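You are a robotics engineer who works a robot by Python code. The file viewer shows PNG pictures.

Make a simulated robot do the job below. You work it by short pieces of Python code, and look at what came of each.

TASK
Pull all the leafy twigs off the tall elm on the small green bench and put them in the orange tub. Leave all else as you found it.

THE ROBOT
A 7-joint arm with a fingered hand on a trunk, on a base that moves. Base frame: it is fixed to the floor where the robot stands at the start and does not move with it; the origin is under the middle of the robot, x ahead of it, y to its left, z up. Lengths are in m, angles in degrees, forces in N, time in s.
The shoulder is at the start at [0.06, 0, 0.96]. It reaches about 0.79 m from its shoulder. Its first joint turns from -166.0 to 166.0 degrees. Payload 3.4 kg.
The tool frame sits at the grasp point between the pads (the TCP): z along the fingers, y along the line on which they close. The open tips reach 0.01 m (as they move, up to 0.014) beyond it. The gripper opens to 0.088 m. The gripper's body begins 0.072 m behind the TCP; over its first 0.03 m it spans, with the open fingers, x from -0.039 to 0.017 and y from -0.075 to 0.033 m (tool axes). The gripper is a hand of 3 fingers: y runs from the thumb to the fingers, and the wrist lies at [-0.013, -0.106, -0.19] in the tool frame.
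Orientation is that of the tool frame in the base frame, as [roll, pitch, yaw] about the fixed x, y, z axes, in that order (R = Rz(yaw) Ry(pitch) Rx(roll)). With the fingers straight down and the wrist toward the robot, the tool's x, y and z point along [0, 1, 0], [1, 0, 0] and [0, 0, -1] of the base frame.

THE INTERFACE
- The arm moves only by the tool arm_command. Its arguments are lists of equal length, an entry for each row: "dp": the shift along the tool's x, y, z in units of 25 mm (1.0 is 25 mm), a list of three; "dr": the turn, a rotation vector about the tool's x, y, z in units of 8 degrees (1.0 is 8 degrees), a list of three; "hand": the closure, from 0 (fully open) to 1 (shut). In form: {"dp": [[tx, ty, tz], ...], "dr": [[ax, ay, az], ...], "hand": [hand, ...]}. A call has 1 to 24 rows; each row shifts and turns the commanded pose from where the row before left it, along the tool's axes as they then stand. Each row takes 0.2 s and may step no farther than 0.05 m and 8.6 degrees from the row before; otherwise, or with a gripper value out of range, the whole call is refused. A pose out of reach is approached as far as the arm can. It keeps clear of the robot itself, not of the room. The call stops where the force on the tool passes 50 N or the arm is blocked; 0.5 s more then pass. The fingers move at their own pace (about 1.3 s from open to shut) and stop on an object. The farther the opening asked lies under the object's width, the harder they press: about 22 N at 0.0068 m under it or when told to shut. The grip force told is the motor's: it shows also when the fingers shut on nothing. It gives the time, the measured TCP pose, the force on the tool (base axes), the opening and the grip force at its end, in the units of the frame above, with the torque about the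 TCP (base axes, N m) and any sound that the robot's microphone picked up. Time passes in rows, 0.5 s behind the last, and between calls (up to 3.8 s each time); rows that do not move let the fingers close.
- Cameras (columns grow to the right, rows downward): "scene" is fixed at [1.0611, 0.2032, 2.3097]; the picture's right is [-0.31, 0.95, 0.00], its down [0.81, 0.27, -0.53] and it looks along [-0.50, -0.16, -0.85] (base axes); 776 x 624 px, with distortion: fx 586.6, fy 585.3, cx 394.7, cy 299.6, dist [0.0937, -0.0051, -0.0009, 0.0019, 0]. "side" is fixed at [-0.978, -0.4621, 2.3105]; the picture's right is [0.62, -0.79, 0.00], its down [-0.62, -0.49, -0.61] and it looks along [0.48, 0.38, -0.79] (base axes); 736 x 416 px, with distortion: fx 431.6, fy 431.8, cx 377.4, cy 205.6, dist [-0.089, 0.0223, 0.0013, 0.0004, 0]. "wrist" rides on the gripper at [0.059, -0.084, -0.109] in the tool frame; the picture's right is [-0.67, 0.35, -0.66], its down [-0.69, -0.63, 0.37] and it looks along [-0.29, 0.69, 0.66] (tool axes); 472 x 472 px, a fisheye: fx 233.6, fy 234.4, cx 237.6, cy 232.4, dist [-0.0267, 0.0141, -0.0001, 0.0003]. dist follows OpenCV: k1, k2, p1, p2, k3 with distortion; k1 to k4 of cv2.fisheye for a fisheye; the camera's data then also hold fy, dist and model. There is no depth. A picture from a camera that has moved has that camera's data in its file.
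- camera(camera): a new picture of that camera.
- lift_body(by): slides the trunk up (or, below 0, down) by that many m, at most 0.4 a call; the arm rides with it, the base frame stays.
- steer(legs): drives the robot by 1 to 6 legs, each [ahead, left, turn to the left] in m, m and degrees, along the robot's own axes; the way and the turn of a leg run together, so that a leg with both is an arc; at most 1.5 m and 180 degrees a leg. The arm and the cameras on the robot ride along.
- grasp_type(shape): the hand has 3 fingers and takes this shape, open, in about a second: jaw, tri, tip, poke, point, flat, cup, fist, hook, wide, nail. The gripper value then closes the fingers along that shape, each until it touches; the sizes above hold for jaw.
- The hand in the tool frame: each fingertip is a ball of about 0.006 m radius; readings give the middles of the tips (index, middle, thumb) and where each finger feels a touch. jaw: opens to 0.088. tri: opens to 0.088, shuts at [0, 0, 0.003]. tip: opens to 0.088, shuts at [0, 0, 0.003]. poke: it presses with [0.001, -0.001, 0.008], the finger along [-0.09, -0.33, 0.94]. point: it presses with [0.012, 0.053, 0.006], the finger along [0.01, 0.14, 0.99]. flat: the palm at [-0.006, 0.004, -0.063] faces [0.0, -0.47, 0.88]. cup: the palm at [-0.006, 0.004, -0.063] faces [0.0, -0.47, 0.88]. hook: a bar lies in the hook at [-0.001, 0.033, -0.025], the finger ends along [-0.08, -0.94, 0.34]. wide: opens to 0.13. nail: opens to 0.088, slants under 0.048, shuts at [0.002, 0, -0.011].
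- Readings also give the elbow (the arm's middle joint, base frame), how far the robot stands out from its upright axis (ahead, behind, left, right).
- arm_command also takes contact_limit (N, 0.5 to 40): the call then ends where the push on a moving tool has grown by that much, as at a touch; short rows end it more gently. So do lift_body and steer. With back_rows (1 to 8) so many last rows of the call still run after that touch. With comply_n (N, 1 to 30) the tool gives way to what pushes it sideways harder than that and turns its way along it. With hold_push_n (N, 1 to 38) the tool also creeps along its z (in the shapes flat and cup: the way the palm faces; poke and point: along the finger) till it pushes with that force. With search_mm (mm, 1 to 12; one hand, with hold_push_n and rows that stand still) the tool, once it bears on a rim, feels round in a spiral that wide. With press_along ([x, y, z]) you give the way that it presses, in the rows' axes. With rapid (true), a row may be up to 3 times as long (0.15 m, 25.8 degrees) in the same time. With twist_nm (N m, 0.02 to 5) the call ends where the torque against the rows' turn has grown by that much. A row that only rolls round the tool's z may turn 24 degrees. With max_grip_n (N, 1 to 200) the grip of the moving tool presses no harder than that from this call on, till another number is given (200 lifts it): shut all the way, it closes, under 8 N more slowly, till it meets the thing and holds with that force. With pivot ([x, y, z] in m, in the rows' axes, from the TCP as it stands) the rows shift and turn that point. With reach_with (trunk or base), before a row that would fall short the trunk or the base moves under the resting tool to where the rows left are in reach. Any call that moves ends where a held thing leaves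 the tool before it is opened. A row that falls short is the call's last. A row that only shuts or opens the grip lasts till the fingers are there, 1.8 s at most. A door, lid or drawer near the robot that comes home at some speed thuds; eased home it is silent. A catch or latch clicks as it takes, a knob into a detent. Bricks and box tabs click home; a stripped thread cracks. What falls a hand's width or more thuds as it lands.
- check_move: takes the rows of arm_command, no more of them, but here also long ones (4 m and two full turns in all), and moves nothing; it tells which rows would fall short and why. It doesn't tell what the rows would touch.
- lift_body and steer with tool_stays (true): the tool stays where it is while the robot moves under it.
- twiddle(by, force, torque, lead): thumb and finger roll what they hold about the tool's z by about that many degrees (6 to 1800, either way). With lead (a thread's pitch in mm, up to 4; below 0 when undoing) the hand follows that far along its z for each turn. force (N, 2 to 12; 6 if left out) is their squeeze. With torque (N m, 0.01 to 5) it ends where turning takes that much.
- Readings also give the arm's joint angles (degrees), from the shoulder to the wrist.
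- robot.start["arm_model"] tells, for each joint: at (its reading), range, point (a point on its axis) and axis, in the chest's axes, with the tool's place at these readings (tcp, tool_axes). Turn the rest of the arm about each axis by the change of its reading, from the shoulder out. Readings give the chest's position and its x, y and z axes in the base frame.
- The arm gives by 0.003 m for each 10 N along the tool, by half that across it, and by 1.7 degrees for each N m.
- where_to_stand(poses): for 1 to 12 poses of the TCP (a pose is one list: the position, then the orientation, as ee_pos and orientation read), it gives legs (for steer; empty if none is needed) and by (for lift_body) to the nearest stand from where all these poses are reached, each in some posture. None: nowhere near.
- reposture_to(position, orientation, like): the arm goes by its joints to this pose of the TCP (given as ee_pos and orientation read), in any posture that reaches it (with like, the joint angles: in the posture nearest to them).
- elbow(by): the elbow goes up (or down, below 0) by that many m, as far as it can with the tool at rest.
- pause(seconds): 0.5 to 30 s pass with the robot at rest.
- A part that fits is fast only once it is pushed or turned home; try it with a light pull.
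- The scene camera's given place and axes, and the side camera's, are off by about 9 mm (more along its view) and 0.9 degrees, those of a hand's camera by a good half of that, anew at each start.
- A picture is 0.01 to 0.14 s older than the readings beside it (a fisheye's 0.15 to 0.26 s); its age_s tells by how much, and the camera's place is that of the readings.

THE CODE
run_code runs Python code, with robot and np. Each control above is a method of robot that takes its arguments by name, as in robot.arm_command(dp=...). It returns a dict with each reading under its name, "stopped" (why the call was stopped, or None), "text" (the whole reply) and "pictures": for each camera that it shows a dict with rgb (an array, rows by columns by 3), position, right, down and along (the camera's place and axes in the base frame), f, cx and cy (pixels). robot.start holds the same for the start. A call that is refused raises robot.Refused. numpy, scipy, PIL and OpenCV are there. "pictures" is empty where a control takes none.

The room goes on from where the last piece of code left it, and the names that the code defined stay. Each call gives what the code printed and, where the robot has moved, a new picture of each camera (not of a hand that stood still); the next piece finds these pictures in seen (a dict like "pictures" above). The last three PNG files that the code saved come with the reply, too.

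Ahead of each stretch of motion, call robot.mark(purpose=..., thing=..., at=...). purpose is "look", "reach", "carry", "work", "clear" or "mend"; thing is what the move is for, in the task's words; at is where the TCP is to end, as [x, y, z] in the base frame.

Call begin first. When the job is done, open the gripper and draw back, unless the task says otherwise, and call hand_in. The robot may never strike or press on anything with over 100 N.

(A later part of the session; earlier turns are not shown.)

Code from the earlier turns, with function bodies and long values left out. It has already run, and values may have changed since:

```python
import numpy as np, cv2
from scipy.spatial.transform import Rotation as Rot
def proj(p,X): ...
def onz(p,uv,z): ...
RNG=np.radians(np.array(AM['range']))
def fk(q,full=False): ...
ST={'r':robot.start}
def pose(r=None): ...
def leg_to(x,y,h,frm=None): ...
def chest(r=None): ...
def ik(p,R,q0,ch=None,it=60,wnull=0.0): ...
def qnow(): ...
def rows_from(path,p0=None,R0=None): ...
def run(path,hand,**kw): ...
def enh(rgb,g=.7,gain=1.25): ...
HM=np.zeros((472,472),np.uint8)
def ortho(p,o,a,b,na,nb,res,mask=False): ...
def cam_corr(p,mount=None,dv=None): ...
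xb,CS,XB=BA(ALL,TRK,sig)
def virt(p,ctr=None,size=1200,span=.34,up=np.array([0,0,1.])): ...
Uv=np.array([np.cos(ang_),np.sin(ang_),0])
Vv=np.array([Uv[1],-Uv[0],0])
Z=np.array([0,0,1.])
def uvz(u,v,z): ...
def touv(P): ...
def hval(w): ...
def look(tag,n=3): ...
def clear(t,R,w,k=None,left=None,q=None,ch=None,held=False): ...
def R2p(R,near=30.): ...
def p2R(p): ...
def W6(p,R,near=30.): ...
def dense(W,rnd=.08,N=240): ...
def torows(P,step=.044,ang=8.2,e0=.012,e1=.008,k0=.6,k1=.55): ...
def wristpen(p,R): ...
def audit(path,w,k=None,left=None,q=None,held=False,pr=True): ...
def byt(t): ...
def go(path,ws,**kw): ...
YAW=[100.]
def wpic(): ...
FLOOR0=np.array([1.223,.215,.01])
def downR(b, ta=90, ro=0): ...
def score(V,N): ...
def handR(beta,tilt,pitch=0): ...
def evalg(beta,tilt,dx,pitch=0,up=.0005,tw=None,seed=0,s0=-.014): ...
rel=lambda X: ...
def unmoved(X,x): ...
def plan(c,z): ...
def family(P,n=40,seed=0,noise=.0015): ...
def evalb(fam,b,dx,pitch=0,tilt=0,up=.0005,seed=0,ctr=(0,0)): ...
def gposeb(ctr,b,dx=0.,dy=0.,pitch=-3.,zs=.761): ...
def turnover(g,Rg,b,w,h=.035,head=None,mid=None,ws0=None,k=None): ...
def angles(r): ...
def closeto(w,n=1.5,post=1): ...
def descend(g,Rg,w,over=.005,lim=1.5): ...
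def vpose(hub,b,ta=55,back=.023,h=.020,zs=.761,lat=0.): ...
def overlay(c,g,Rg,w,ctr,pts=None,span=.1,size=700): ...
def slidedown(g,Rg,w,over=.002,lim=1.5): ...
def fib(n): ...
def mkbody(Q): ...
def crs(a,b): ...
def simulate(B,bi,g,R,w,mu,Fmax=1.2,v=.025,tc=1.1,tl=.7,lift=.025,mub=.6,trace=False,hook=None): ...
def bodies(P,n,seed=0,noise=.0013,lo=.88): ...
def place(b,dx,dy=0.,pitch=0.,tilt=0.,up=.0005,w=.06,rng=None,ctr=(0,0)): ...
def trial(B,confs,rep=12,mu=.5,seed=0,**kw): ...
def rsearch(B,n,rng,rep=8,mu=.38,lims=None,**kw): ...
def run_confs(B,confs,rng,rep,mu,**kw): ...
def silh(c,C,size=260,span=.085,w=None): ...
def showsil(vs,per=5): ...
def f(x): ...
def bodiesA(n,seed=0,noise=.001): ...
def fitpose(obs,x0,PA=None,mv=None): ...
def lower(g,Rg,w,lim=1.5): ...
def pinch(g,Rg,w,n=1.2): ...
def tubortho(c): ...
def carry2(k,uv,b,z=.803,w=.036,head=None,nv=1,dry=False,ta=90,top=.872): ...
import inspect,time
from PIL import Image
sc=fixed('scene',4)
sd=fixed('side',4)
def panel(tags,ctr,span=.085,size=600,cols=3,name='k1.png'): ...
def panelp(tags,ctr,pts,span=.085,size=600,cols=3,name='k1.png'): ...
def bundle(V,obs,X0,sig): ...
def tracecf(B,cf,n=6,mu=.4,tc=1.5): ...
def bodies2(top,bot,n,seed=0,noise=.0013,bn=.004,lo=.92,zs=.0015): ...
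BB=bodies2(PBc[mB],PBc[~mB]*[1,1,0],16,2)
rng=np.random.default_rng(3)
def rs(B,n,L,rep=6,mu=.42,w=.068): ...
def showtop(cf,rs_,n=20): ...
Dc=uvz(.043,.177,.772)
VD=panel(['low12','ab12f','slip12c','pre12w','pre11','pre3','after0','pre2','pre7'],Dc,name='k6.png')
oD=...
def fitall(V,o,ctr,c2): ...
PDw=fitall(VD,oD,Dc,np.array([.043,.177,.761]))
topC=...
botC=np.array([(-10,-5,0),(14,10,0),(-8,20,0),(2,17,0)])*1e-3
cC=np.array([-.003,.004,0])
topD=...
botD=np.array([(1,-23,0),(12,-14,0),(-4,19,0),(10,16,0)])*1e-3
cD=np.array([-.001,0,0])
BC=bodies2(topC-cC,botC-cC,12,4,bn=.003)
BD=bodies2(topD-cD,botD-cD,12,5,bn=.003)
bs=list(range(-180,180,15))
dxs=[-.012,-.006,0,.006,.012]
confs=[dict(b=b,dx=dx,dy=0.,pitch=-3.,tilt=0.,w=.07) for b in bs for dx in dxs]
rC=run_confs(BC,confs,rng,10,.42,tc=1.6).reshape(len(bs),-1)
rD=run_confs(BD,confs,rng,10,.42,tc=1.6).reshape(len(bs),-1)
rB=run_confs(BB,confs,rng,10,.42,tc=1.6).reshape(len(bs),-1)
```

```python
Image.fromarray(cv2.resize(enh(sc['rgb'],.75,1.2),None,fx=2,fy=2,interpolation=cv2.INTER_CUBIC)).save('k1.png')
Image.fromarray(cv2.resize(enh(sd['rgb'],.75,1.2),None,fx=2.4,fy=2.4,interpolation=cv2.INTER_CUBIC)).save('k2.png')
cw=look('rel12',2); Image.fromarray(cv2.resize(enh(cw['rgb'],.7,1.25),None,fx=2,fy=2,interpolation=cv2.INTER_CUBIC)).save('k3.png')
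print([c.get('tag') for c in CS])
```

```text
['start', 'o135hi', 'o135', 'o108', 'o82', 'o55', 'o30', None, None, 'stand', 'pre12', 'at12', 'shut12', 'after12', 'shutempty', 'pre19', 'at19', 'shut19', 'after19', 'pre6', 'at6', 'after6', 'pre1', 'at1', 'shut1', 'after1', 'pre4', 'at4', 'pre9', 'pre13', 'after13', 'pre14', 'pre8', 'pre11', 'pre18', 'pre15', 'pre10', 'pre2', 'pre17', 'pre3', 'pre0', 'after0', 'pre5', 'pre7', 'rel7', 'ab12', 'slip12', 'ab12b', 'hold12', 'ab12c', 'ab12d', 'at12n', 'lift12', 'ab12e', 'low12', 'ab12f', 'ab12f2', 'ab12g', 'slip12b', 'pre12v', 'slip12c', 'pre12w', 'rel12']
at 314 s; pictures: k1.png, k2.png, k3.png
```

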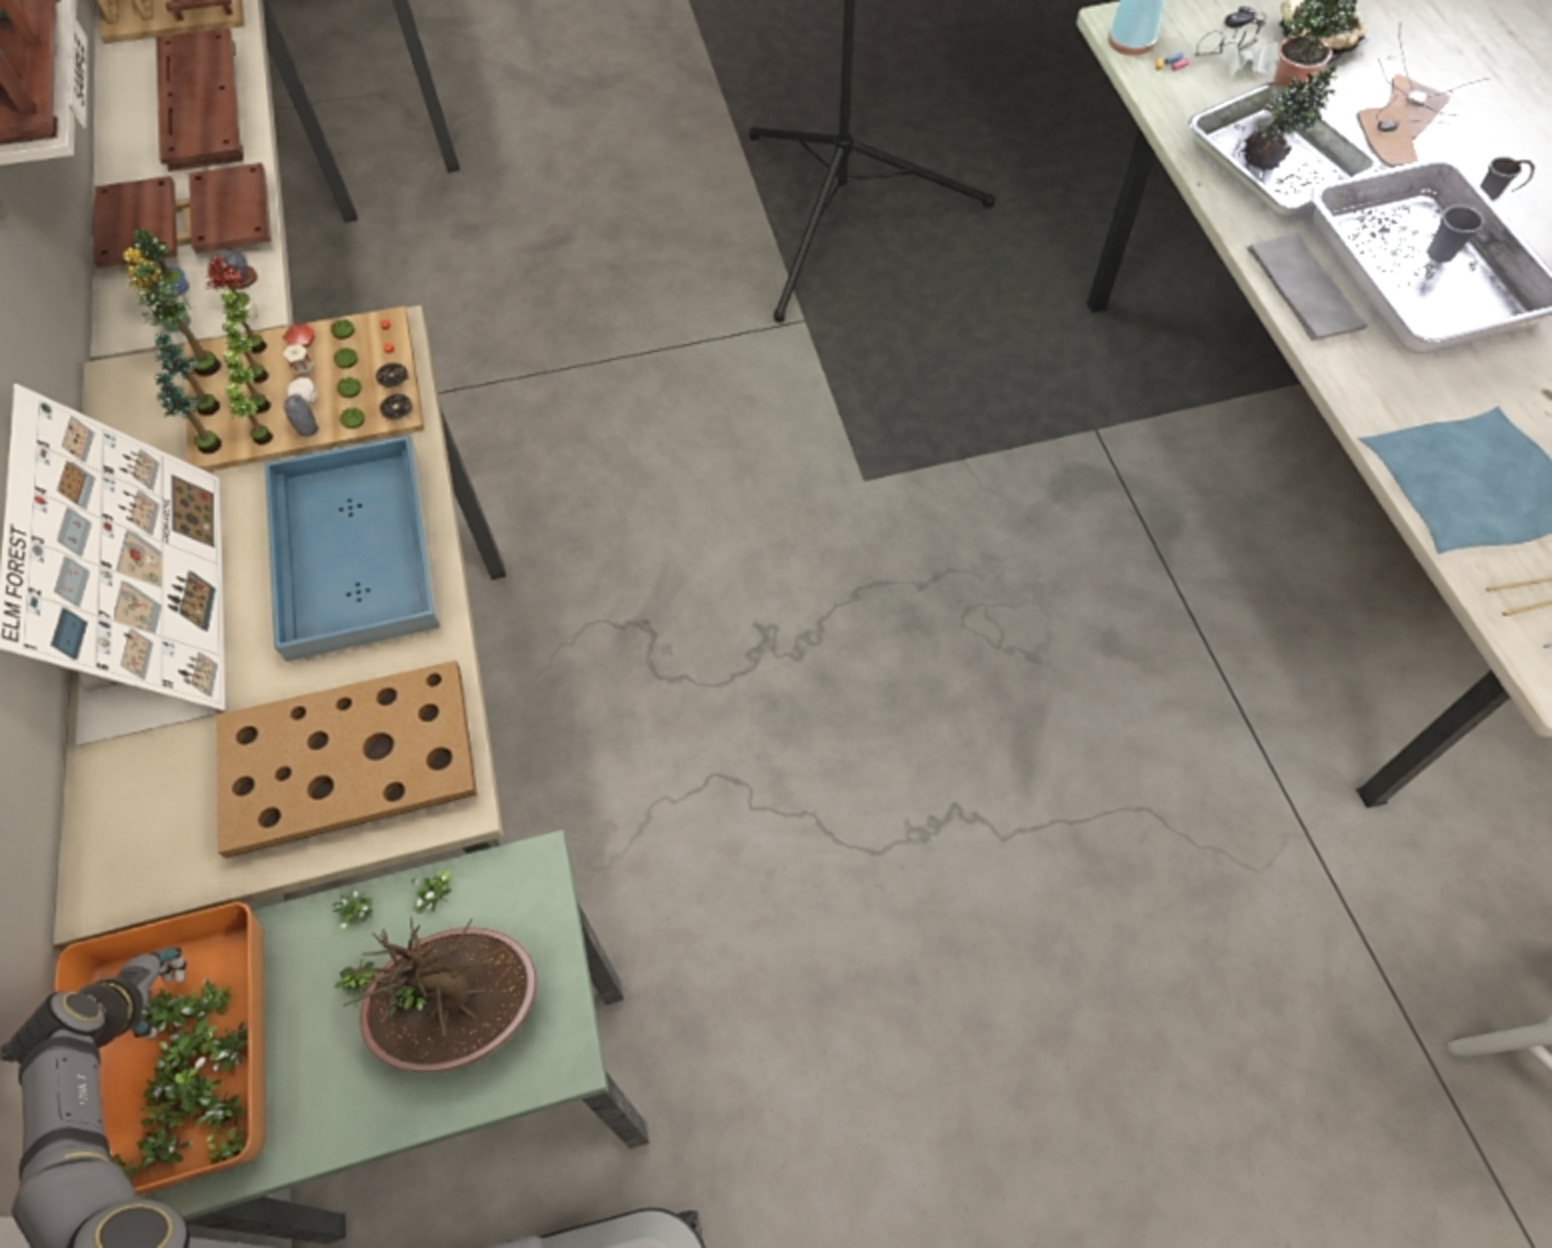

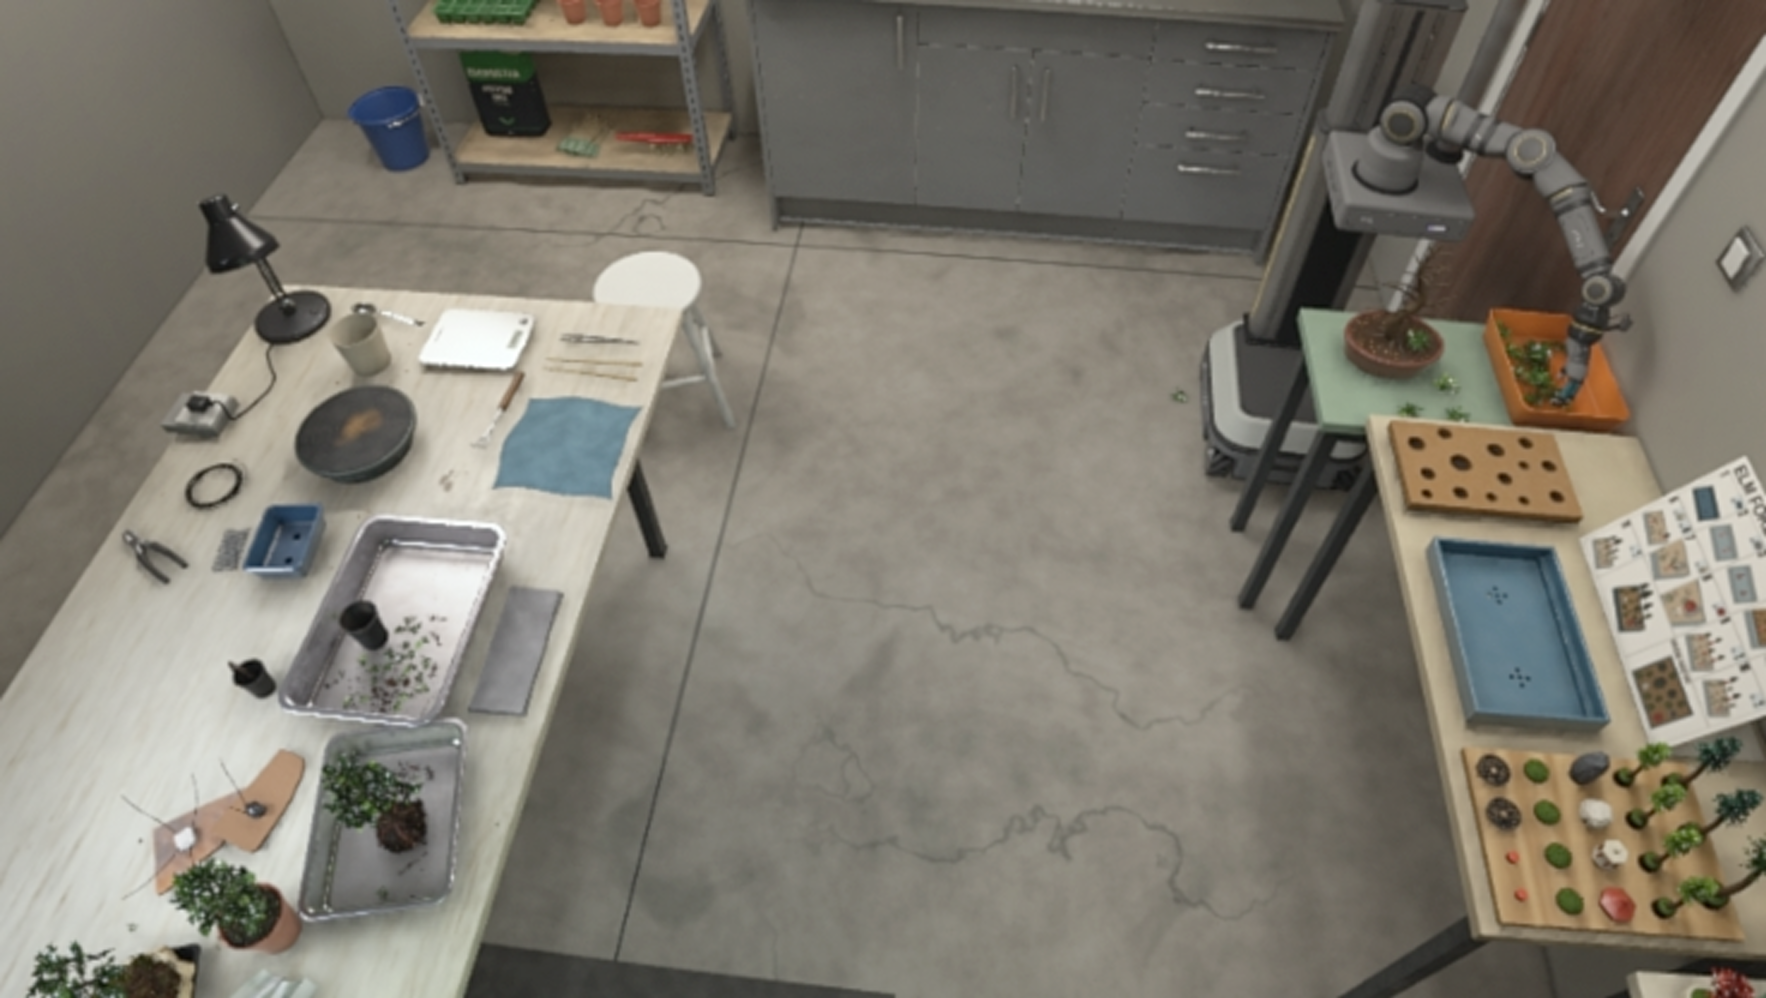

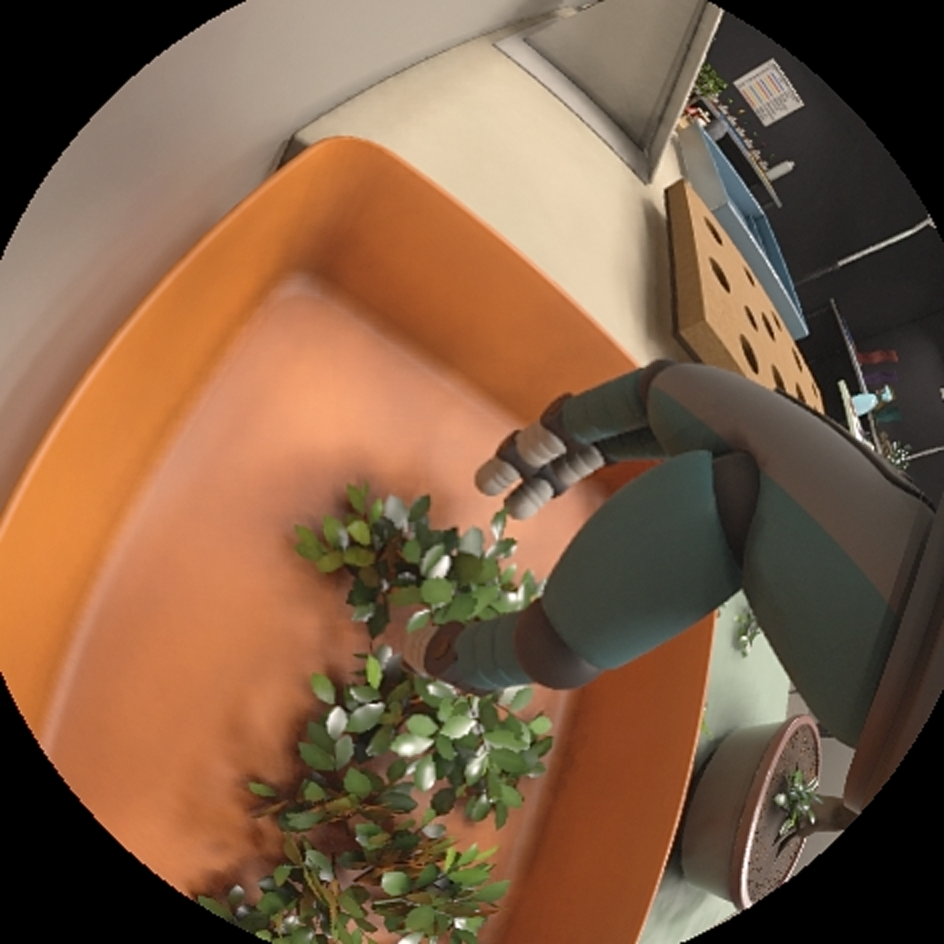

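```python
print(np.degrees(RNG).round().tolist()); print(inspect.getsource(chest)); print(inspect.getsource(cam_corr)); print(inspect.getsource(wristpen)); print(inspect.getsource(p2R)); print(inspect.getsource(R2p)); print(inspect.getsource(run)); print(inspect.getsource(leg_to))
q=qnow(); t_,R_,pts,axs=fk(q,True); cp,cR=chest(); print(touv(pts@cR.T+cp).round(3)); print(np.linalg.norm(np.diff(pts,axis=0),axis=1).round(3))
print('base uv',touv(np.array([1.2748,-.0679,0])),'twig0',touv(np.array(FLOOR0)) if len(FLOOR0)==3 else FLOOR0)
print(robot.start['text'][:1500])
```

```text
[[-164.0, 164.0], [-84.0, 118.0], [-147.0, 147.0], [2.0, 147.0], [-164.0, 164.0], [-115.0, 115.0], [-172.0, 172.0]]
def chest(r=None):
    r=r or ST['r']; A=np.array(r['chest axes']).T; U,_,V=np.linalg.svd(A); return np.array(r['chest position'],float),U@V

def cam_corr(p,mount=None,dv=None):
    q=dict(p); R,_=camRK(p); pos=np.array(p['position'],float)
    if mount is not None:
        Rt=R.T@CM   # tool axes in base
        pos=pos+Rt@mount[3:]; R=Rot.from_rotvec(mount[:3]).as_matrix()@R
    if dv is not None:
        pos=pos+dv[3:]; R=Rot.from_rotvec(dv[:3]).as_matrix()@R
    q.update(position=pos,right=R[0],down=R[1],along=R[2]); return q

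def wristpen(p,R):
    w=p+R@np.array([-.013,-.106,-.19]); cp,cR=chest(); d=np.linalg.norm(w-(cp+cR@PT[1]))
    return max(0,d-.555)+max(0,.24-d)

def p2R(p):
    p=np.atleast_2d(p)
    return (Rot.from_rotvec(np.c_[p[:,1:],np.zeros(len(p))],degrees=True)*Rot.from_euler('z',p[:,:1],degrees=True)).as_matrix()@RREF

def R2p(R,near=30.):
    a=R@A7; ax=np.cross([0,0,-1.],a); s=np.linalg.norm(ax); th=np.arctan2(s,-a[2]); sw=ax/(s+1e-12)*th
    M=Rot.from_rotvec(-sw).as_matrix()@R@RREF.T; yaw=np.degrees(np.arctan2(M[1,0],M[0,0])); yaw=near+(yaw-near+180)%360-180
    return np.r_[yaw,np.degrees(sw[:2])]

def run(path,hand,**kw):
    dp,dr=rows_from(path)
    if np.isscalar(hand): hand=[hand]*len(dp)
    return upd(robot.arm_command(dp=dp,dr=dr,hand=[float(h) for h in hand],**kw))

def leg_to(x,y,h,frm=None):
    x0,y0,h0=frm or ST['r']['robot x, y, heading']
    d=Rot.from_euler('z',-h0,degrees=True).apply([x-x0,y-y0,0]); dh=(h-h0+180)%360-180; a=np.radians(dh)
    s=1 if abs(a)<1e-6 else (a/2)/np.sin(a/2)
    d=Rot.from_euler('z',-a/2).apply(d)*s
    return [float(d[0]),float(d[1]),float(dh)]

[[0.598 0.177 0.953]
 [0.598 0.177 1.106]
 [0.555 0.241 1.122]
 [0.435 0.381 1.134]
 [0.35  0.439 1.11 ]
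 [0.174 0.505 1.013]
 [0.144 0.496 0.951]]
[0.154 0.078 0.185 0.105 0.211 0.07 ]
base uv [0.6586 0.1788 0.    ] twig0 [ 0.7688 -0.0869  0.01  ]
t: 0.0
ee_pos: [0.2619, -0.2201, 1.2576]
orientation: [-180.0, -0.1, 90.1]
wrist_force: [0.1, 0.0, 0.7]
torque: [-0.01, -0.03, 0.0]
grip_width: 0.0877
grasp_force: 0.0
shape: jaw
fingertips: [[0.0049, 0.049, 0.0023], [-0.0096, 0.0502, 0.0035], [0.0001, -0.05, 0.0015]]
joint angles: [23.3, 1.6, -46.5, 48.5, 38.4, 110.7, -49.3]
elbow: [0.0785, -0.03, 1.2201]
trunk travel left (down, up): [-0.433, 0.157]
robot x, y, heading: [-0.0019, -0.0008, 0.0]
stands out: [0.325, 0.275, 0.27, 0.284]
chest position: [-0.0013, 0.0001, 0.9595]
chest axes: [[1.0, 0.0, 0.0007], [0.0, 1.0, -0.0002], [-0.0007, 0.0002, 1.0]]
at 314 s; pictures: none, as the robot has not moved
```

```python
def gridon(c,ctr,span,size=900,us=np.arange(0,1.3,.1),vs=np.arange(-.4,.7,.1),z=0.,extra=()):
    v=virt(c,ctr,size,span); im=enh(v['rgb'],.65,1.3).copy()
    for u in us:
        for w in vs:
            X=uvz(u,w,z)
            if (X-v['position'])@v['along']<=0: continue
            p=proj(v,X)[0]
            if 0<p[0]<size and 0<p[1]<size:
                cv2.drawMarker(im,(int(p[0]),int(p[1])),(255,0,255),cv2.MARKER_CROSS,6)
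                if round(u*10)%2==0 and round(w*10)%2==0: cv2.putText(im,'%.1f,%.1f'%(u,w),(int(p[0])+3,int(p[1])-3),0,.38,(255,0,255),1,cv2.LINE_AA)
    for P,col in extra: cv2.polylines(im,[proj(v,P).astype(np.int32)],True,col,1,cv2.LINE_AA)
    return im
def foot(z,hw=.27,f=.27,b=.265,xyh=None):
    x,y,h=xyh or ST['r']['robot x, y, heading']; return Rot.from_euler('z',h,degrees=True).apply([[f,hw,z],[f,-hw,z],[-b,-hw,z],[-b,hw,z]])+[x,y,0]
a=gridon(sd,uvz(.65,.1,.1),1.2,extra=[(foot(0),(255,255,0)),(foot(.25),(0,255,255))]); b_=gridon(sc,uvz(.45,.1,.1),1.2,extra=[(foot(0),(255,255,0)),(foot(.25),(0,255,255))])
Image.fromarray(np.hstack([a,b_])).save('k4.png')
```

```text
at 314 s; pictures: k4.png
```

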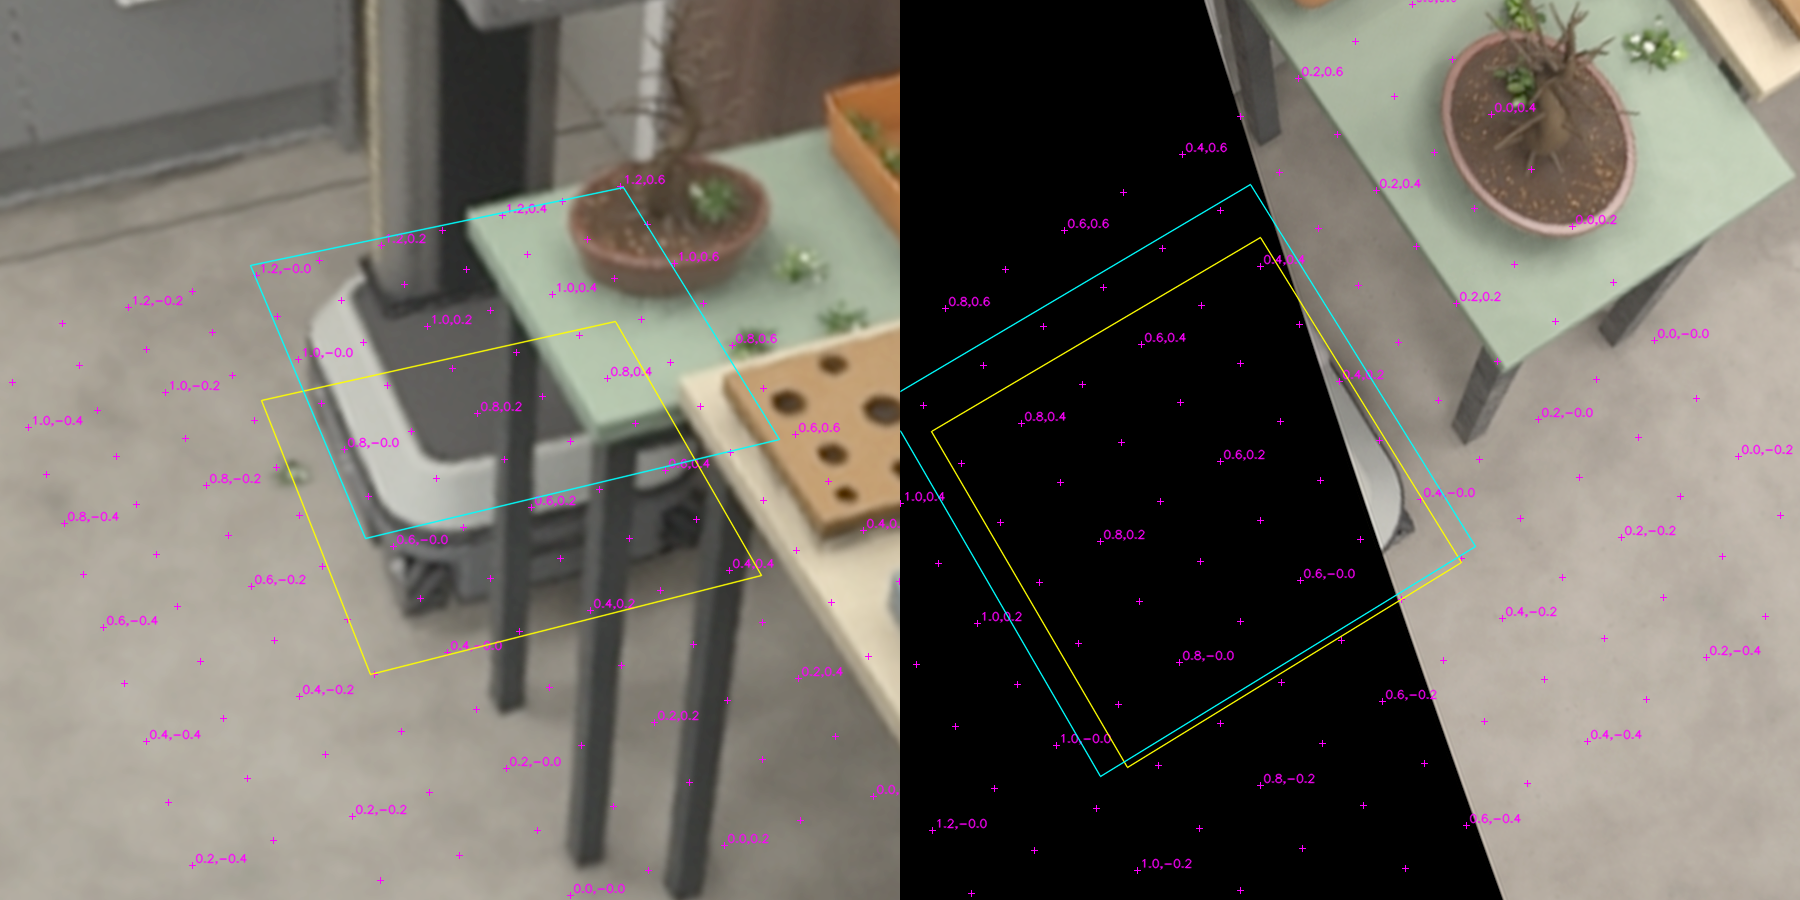

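```python
cw=byt('rel12'); t0_,R0_=pose(); Rc0=np.array([cw['right'],cw['down'],cw['along']]); CAMR=Rc0@R0_; CAMP=(np.array(cw['position'])-t0_)@R0_
def camat(t,R):
    Rc=CAMR@R.T; c=dict(cw); c.update(position=t+R@CAMP,right=Rc[0],down=Rc[1],along=Rc[2]); return c
def segbox(o,P,lo,hi):
    d=P-o; 
    with np.errstate(divide='ignore',invalid='ignore'):
        a=(np.array(lo)-o)/d; b=(np.array(hi)-o)/d
    t1=np.minimum(a,b).max(1); t2=np.maximum(a,b).min(1); return (t1<t2)&(t2>0)&(t1<.98)
OCC=[([0,0,.70],[.34,.6,.762]),([-1.2,.075,.74],[0,.62,.803]),([.01,.386,.76],[.305,.603,.838]),([.44,-.035,.03],[.89,.39,.25]),([.74,.08,.2],[.88,.28,1.6]),([.47,.05,.86],[.75,.3,.95])]
def vis(c,Q):
    P=np.array([uvz(*q) for q in Q]); u=proj(c,P); ok=(u>=0).all(1)&(u<471).all(1); ui=np.clip(u,0,471).astype(int); ok&=HM[ui[:,1],ui[:,0]]>0
    o=touv(np.array(c['position']))
    for lo,hi in OCC: ok&=~segbox(o,Q,lo,hi)
    return ok
ROI=np.array([(u,v,.01) for u in np.arange(-.1,1.3,.05) for v in np.arange(.0,.6,.05) if not(.42<u<.9 and -.04<v<.4) and (v>.25 or u<.42)]+[(u,v,.27) for u in np.arange(.46,.74,.05) for v in np.arange(0,.39,.05)])
best=[]
for u in (.26,.32,.38,.44):
  for v in (.40,.46):
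    for z in (.90,.96):
      for b in (-20,15,50,85):
        for ta in (95,110,125,140):
            t=uvz(u,v,z); R=downR(b,ta); q,e=ik(t,R,qnow())
            if e>1e-3: continue
            cl=min(clear(t,R,.056,None,None,q)); mg=np.degrees(np.minimum(q-RNG[:,0],RNG[:,1]-q)).min()
            if cl<.025 or mg<10: continue
            best.append((vis(camat(t,R),ROI).mean(),u,v,z,b,ta,round(cl,3),round(mg),np.degrees(q).round().tolist()))
best.sort(reverse=True)
for x in best[:14]: print(x)
```

```text
(np.float64(0.6590909090909091), 0.44, 0.4, 0.96, 85, 95, np.float64(0.026), 30, [-132.0, 54.0, -77.0, 114.0, 21.0, 85.0, 122.0])
(np.float64(0.5037878787878788), 0.38, 0.4, 0.96, 85, 95, np.float64(0.026), 32, [-120.0, 57.0, -75.0, 107.0, 20.0, 83.0, 116.0])
(np.float64(0.3977272727272727), 0.32, 0.4, 0.96, 85, 95, np.float64(0.026), 32, [-107.0, 60.0, -72.0, 98.0, 20.0, 83.0, 111.0])
(np.float64(0.3977272727272727), 0.32, 0.4, 0.96, 15, 95, np.float64(0.048), 13, [-137.0, 44.0, -85.0, 134.0, 9.0, 26.0, 64.0])
(np.float64(0.3712121212121212), 0.32, 0.4, 0.9, 15, 95, np.float64(0.046), 13, [-127.0, 50.0, -71.0, 134.0, 18.0, 17.0, 64.0])
(np.float64(0.3371212121212121), 0.32, 0.46, 0.96, -20, 95, np.float64(0.047), 12, [-130.0, 26.0, -78.0, 135.0, 8.0, 4.0, 31.0])
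(np.float64(0.3333333333333333), 0.32, 0.4, 0.96, 50, 95, np.float64(0.048), 31, [-123.0, 54.0, -78.0, 116.0, 13.0, 56.0, 90.0])
(np.float64(0.32196969696969696), 0.32, 0.46, 0.9, -20, 95, np.float64(0.046), 12, [-111.0, 32.0, -56.0, 135.0, 16.0, -7.0, 27.0])
(np.float64(0.2727272727272727), 0.26, 0.4, 0.96, 85, 95, np.float64(0.026), 31, [-94.0, 64.0, -70.0, 86.0, 20.0, 84.0, 107.0])
(np.float64(0.24242424242424243), 0.26, 0.4, 0.96, 50, 95, np.float64(0.062), 40, [-109.0, 56.0, -74.0, 107.0, 13.0, 54.0, 85.0])
(np.float64(0.23484848484848486), 0.32, 0.4, 0.9, 15, 110, np.float64(0.049), 12, [-139.0, 71.0, -71.0, 135.0, 23.0, 18.0, 76.0])
(np.float64(0.23106060606060605), 0.32, 0.4, 0.96, 15, 110, np.float64(0.04), 10, [-144.0, 64.0, -83.0, 137.0, 15.0, 24.0, 73.0])
(np.float64(0.22727272727272727), 0.26, 0.46, 0.96, 15, 95, np.float64(0.031), 34, [-115.0, 48.0, -71.0, 113.0, 11.0, 31.0, 63.0])
(np.float64(0.20454545454545456), 0.26, 0.46, 0.9, 15, 95, np.float64(0.03), 33, [-110.0, 55.0, -64.0, 114.0, 17.0, 24.0, 64.0])
at 314 s; pictures: none, as the robot has not moved
```

```python
best=[]
for u in (.38,.44,.50):
  for v in (.37,.41,.45):
    for z in (.88,.96,1.02):
      for b in (60,85,105,125,145):
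        for ta in (90,102,114,126):
            t=uvz(u,v,z); R=downR(b,ta); q,e=ik(t,R,np.radians([-125,55,-75,110,20,80,110]))
            if e>1e-3: continue
            cl=min(clear(t,R,.056,None,None,q)); mg=np.degrees(np.minimum(q-RNG[:,0],RNG[:,1]-q)).min()
            if cl<.03 or mg<8: continue
            best.append((round(vis(camat(t,R),ROI).mean(),2),u,v,z,b,ta,round(cl,3),round(mg),np.degrees(q).round().tolist()))
best.sort(reverse=True)
for x in best[:14]: print(x)
def vismap(c):
    ok=vis(c,ROI); d={(round(q[0],2),round(q[1],2)):o for q,o in zip(ROI,ok) if q[2]<.1}
    for v in np.arange(.55,-.01,-.05): print('%.2f '%v+''.join({True:'#',False:'.',None:' '}[None if (round(u,2),round(v,2)) not in d else bool(d[(round(u,2),round(v,2))])] for u in np.arange(-.1,1.3,.05)))
    print('deck',ok[ROI[:,2]>.1].mean())
x=best[0]; vismap(camat(uvz(*x[1:4]),downR(x[4],x[5])))
```

```text
(np.float64(0.85), 0.5, 0.37, 0.88, 60, 90, np.float64(0.049), 11, [-152.0, 50.0, -69.0, 136.0, 25.0, 58.0, 117.0])
(np.float64(0.78), 0.5, 0.37, 0.88, 85, 90, np.float64(0.03), 17, [-142.0, 55.0, -69.0, 130.0, 34.0, 71.0, 126.0])
(np.float64(0.75), 0.5, 0.41, 0.96, 85, 90, np.float64(0.033), 18, [-146.0, 50.0, -80.0, 120.0, 26.0, 86.0, 129.0])
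(np.float64(0.75), 0.5, 0.37, 0.96, 85, 90, np.float64(0.071), 11, [-153.0, 46.0, -85.0, 129.0, 23.0, 81.0, 128.0])
(np.float64(0.7), 0.5, 0.41, 1.02, 85, 90, np.float64(0.033), 13, [-151.0, 45.0, -89.0, 117.0, 19.0, 94.0, 129.0])
(np.float64(0.69), 0.5, 0.37, 1.02, 85, 102, np.float64(0.035), 13, [-151.0, 49.0, -87.0, 119.0, 13.0, 98.0, 127.0])
(np.float64(0.69), 0.5, 0.37, 0.96, 85, 102, np.float64(0.035), 19, [-145.0, 54.0, -77.0, 121.0, 21.0, 90.0, 128.0])
(np.float64(0.69), 0.44, 0.41, 1.02, 60, 90, np.float64(0.052), 13, [-151.0, 42.0, -91.0, 120.0, 8.0, 77.0, 108.0])
(np.float64(0.68), 0.44, 0.37, 0.88, 60, 90, np.float64(0.049), 14, [-139.0, 53.0, -69.0, 133.0, 24.0, 54.0, 107.0])
(np.float64(0.66), 0.5, 0.37, 0.96, 105, 90, np.float64(0.071), 20, [-144.0, 51.0, -85.0, 126.0, 31.0, 90.0, 136.0])
(np.float64(0.66), 0.44, 0.37, 0.96, 85, 90, np.float64(0.071), 23, [-138.0, 50.0, -83.0, 124.0, 22.0, 78.0, 119.0])
(np.float64(0.66), 0.44, 0.37, 0.96, 60, 90, np.float64(0.058), 13, [-151.0, 44.0, -87.0, 132.0, 12.0, 65.0, 108.0])
(np.float64(0.65), 0.44, 0.41, 0.96, 85, 90, np.float64(0.033), 31, [-133.0, 53.0, -79.0, 115.0, 24.0, 83.0, 121.0])
(np.float64(0.64), 0.5, 0.41, 0.96, 105, 90, np.float64(0.031), 21, [-139.0, 54.0, -80.0, 117.0, 34.0, 94.0, 138.0])
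0.55 ..#######################...
0.50 ..#########################.
0.45 ..#########################.
0.40 ..##########################
0.35 ..#########         ...#####
0.30 ..#########         ...#####
0.25 ..#########                 
0.20 ..#########                 
0.15 ..#########                 
0.10 ..#########                 
0.05 ..#########                 
-0.00 ..#########                 
deck 0.8958333333333334
at 314 s; pictures: none, as the robot has not moved
```

```python
t,R=pose(); e=uvz(.475,.40,.90); Re=downR(60,90); print(vis(camat(e,Re),ROI).mean())
w0=W6(t,R,YAW[0]); we=W6(e,Re,32.9-60)
P=dense([w0,w0+np.r_[-Vv*.005+Z*.085,0,0,0],we]); path=torows(P,step=.045); o=audit(path,.056); print(o[0][:,2].round(3))
dp,dr=rows_from(path); cm=robot.check_move(dp=dp,dr=dr,hand=[hval(.056)]*len(dp)); print(cm['text'] if isinstance(cm,dict) else cm)
if o[0][:,2].min()>.003 and o[0][4:,2].min()>.02 and o[1]<1e-3 and 'fall short' not in str(cm['text']).replace('no row would fall short','').replace('No row would fall short',''):
    robot.mark(purpose='look',thing='missing leafy twig',at=e.tolist()); r=go(path,.056,max_grip_n=20); YAW[0]=we[3]
    c=look('floor1',3); Image.fromarray(cv2.resize(enh(c['rgb'],.55,1.35),None,fx=3,fy=3,interpolation=cv2.INTER_CUBIC)).save('k5.png')
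```

```text
0.7537878787878788
rows 13 clear wood/leaf/room [0.1   0.1   0.002] at [0 0 0] ikerr 0.0001 jump 13 margin 19 [-145.   48.  -69.  128.   19.   61.  117.]
[0.002 0.003 0.009 0.015 0.021 0.028 0.031 0.023 0.006 0.014 0.019 0.022 0.024]
every row is in reach
fingertips at the last pose, as now bent (base frame): [[1.206, -0.342, 0.897], [1.213, -0.33, 0.897], [1.269, -0.369, 0.897]]
at 314 s; pictures: scene, wrist, side
```

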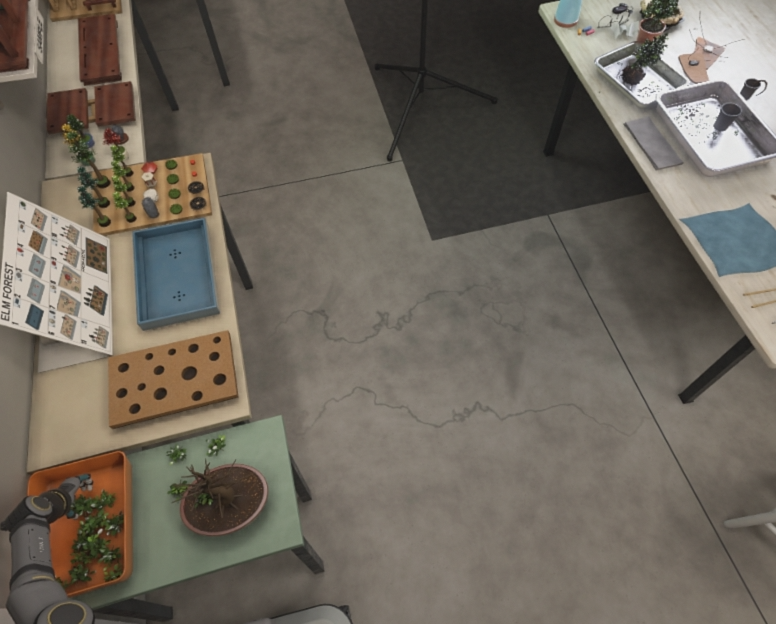

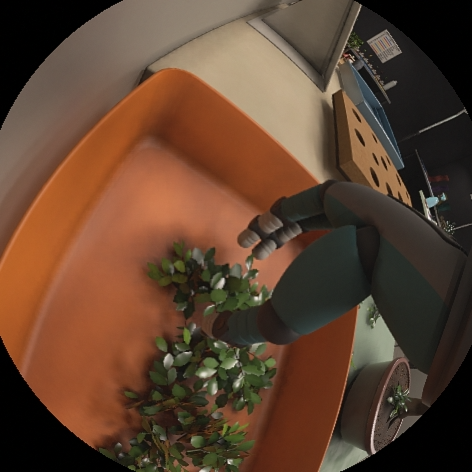

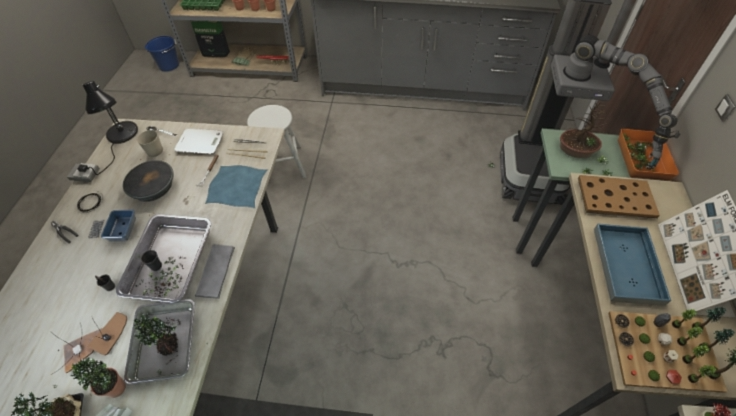

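```python
e=uvz(.475,.392,.895); Re=downR(60,90); we=W6(e,Re,32.9-60)
wm=W6(uvz(.25,.405,.89),downR(35,86),32.9-35)
P=dense([w0,w0+np.r_[-Vv*.012+Z*.075,0,0,0],wm,we]); path=torows(P,step=.045); o=audit(path,.056); print(o[0].T.round(3),vis(camat(e,Re),ROI).mean())
dp,dr=rows_from(path); cm=robot.check_move(dp=dp,dr=dr,hand=[hval(.056)]*len(dp)); print(cm['text'])
if o[0][:,2].min()>.002 and o[0][4:].min()>.02 and o[1]<1e-3 and 'every row is in reach' in cm['text']:
    robot.mark(purpose='look',thing='missing leafy twig',at=e.tolist()); r=go(path,.056,max_grip_n=20); YAW[0]=we[3]
    c=look('floor1',3); Image.fromarray(cv2.resize(enh(c['rgb'],.55,1.35),None,fx=3,fy=3,interpolation=cv2.INTER_CUBIC)).save('k5.png')
```

```text
rows 13 clear wood/leaf/room [0.1   0.1   0.003] at [0 0 0] ikerr 0.0002 jump 14 margin 17 [-146.   50.  -70.  130.   22.   60.  115.]
[[0.1   0.1   0.1   0.1   0.1   0.1   0.1   0.1   0.1   0.1   0.1   0.1   0.1  ]
 [0.1   0.1   0.1   0.1   0.1   0.1   0.1   0.1   0.1   0.1   0.1   0.1   0.1  ]
 [0.003 0.008 0.023 0.039 0.038 0.039 0.041 0.043 0.03  0.031 0.031 0.032 0.032]] 0.75
every row is in reach
fingertips at the last pose, as now bent (base frame): [[1.202, -0.335, 0.892], [1.208, -0.323, 0.892], [1.264, -0.362, 0.892]]
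go: t 318.7 None err mm [-3.7  0.2 -2.3] deg 0.6 w 0.0547 grip 0.2 q [-115.   25.  -36.  130.  -13.   57.  145.] [] {}
at 319 s; pictures: scene, wrist, side, k5.png
```

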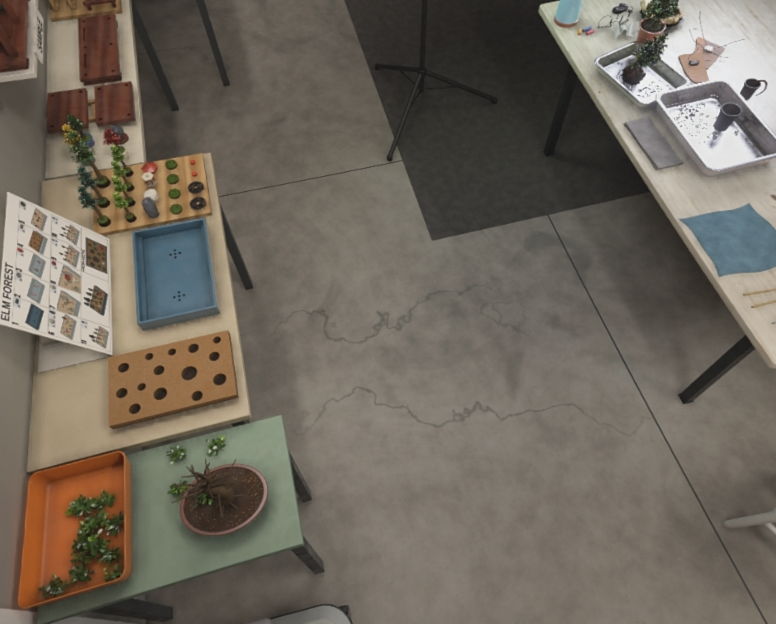

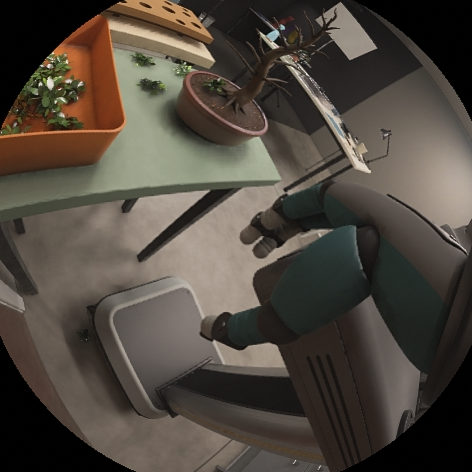

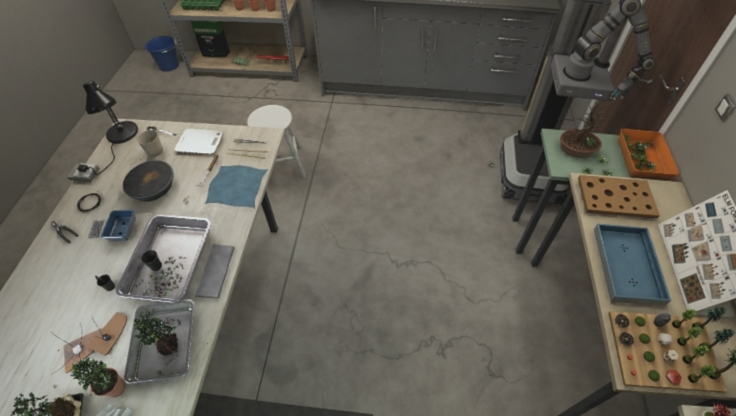

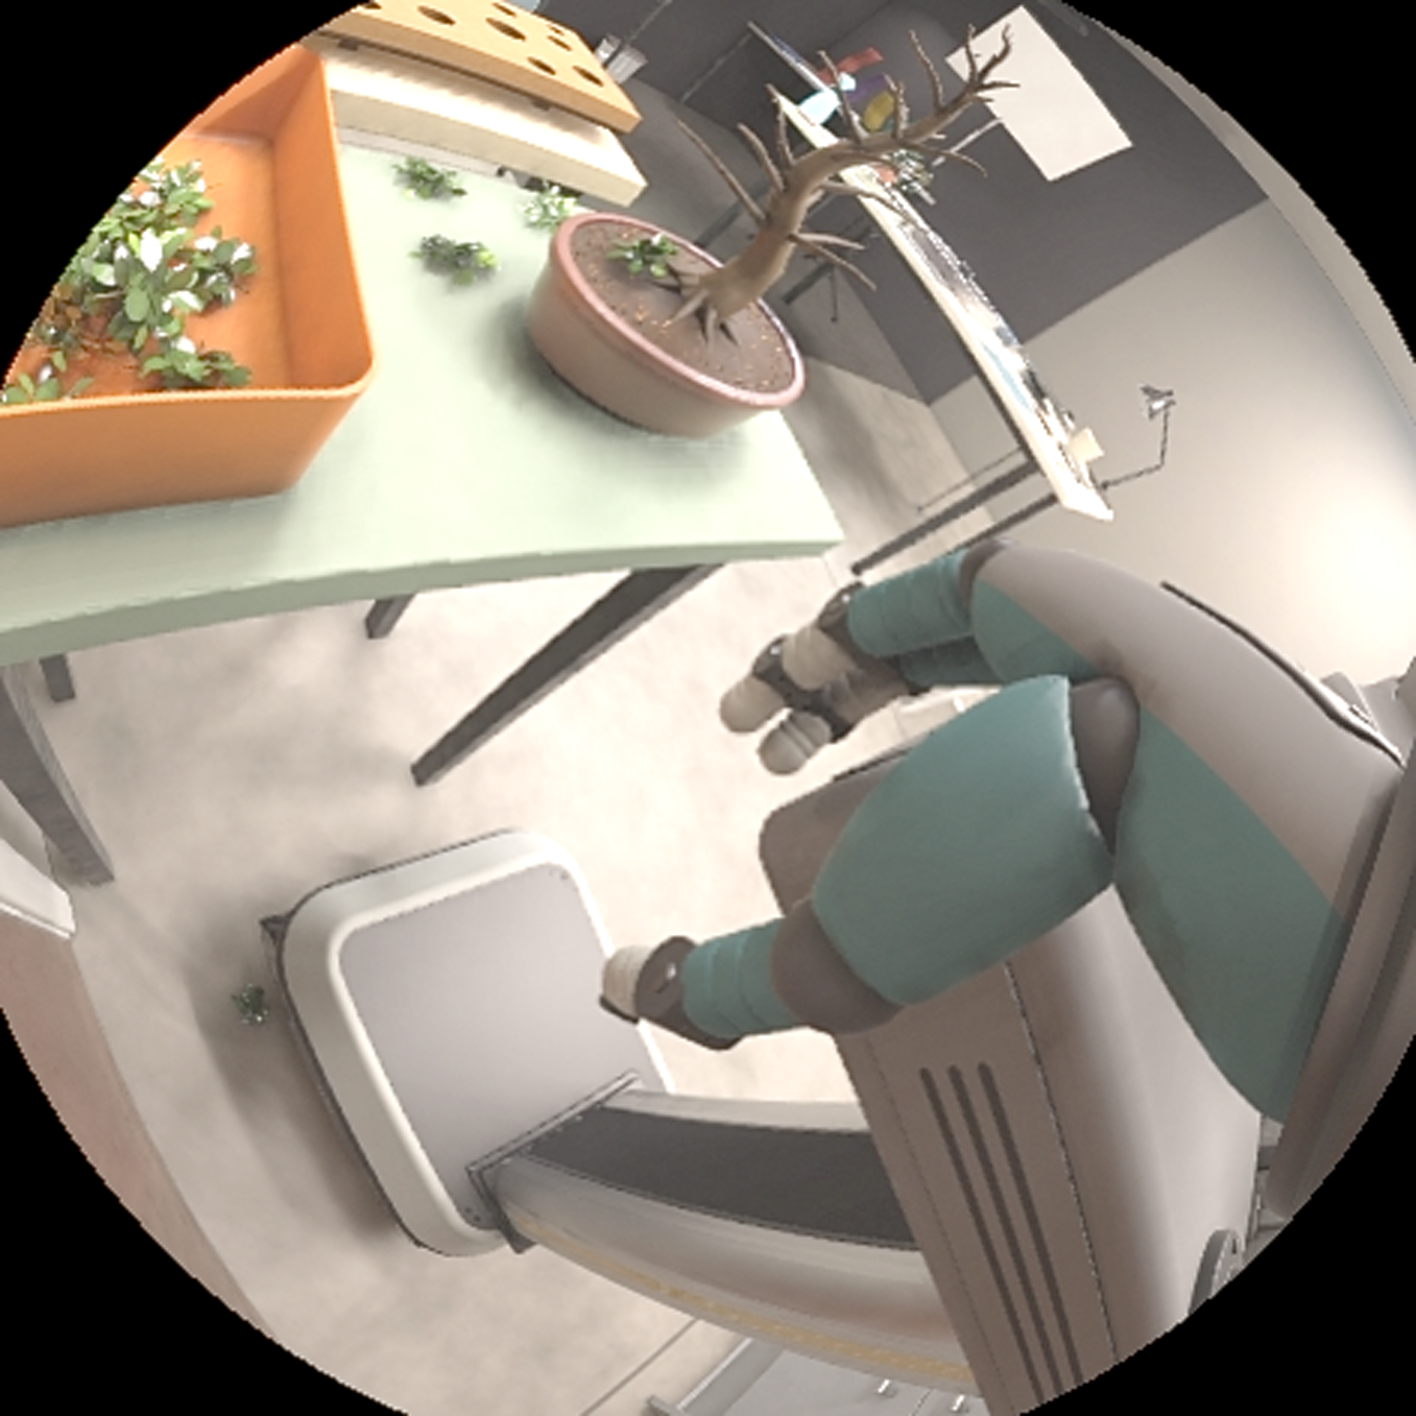

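```python
c=byt('floor1'); f=lambda x,y,z:touv(onz(c,np.array([x/3-.33,y/3-.33]),z)).round(3)
print('twig19',f(250,1003,.012)); FLOOR19=onz(c,np.array([250/3-.33,1003/3-.33]),.012); print(FLOOR19)
for n_,x,y in (('leg +u-v',422,783),('leg -u-v',375,637),('leg +u+v',100,882),('leg -u+v',62,700),('door frame',72,937),('door bottom',150,1130),('door bottom2',255,1315),('wheel',263,922),('cabinet',660,1410)): print(n_,f(x,y,0))
for z in (.15,.2,.25): print(z,[f(x,y,z)[:2].tolist() for x,y in ((283,950),(400,1220),(320,885),(500,830),(575,865),(660,1075),(450,1255))])
im=ortho(c,uvz(-.1,-.3,.0),Uv,Vv,1400,1000,.001); im=enh(im,.55,1.35).copy()
for u in np.arange(0,1.3,.1):
    for v in np.arange(-.2,.7,.1):
        p=(int((u+.1)*1000),int((v+.3)*1000)); cv2.drawMarker(im,p,(255,0,255),cv2.MARKER_CROSS,6); cv2.putText(im,'%.1f,%.1f'%(u,v),(p[0]+3,p[1]-3),0,.35,(255,0,255),1,cv2.LINE_AA)
Image.fromarray(im).save('k6.png'); print(ST['r']['text'])
```

```text
twig19 [0.507 0.424 0.012]
[ 1.2808 -0.3566  0.012 ]
leg +u-v [ 0.3    0.049 -0.   ]
leg -u-v [0.052 0.045 0.   ]
leg +u+v [0.299 0.568 0.   ]
leg -u+v [0.048 0.564 0.   ]
door frame [0.354 0.631 0.   ]
door bottom [0.61  0.634 0.   ]
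door bottom2 [0.89  0.647 0.   ]
wheel [0.414 0.361 0.   ]
cabinet [1.465 0.235 0.   ]
0.15 [[0.459, 0.369], [0.805, 0.399], [0.404, 0.295], [0.417, 0.031], [0.501, -0.059], [0.834, -0.034], [0.879, 0.37]]
0.2 [[0.459, 0.376], [0.784, 0.404], [0.407, 0.306], [0.419, 0.058], [0.499, -0.027], [0.812, -0.003], [0.854, 0.377]]
0.25 [[0.459, 0.383], [0.764, 0.409], [0.41, 0.317], [0.422, 0.085], [0.496, 0.005], [0.79, 0.028], [0.829, 0.384]]
t: 318.7
ee_pos: [1.2327, -0.3464, 0.8927]
orientation: [-180.0, 0.0, -116.5]
wrist_force: [0.4, 0.2, -0.1]
torque: [-0.01, 0.0, -0.01]
grip_width: 0.0547
grasp_force: 0.2
shape: jaw
fingertips: [[0.0043, 0.0335, 0.0036], [-0.0091, 0.0343, 0.0032], [0.0001, -0.0339, 0.0034]]
joint angles: [-115.3, 24.7, -36.3, 130.4, -12.9, 57.3, 144.7]
elbow: [1.3188, -0.1889, 1.3281]
joints allow a turn about the tool's z of: [0.0, -40.0]
trunk travel left (down, up): [-0.578, 0.012]
robot x, y, heading: [1.2748, -0.0679, -149.9]
stands out: [0.27, 0.263, 0.354, 0.271]
chest position: [1.2756, -0.0674, 1.1051]
chest axes: [[-0.8632, -0.5049, 0.0009], [0.5049, -0.8632, -0.0011], [0.0013, -0.0005, 1.0]]
at 319 s; pictures: k6.png
```

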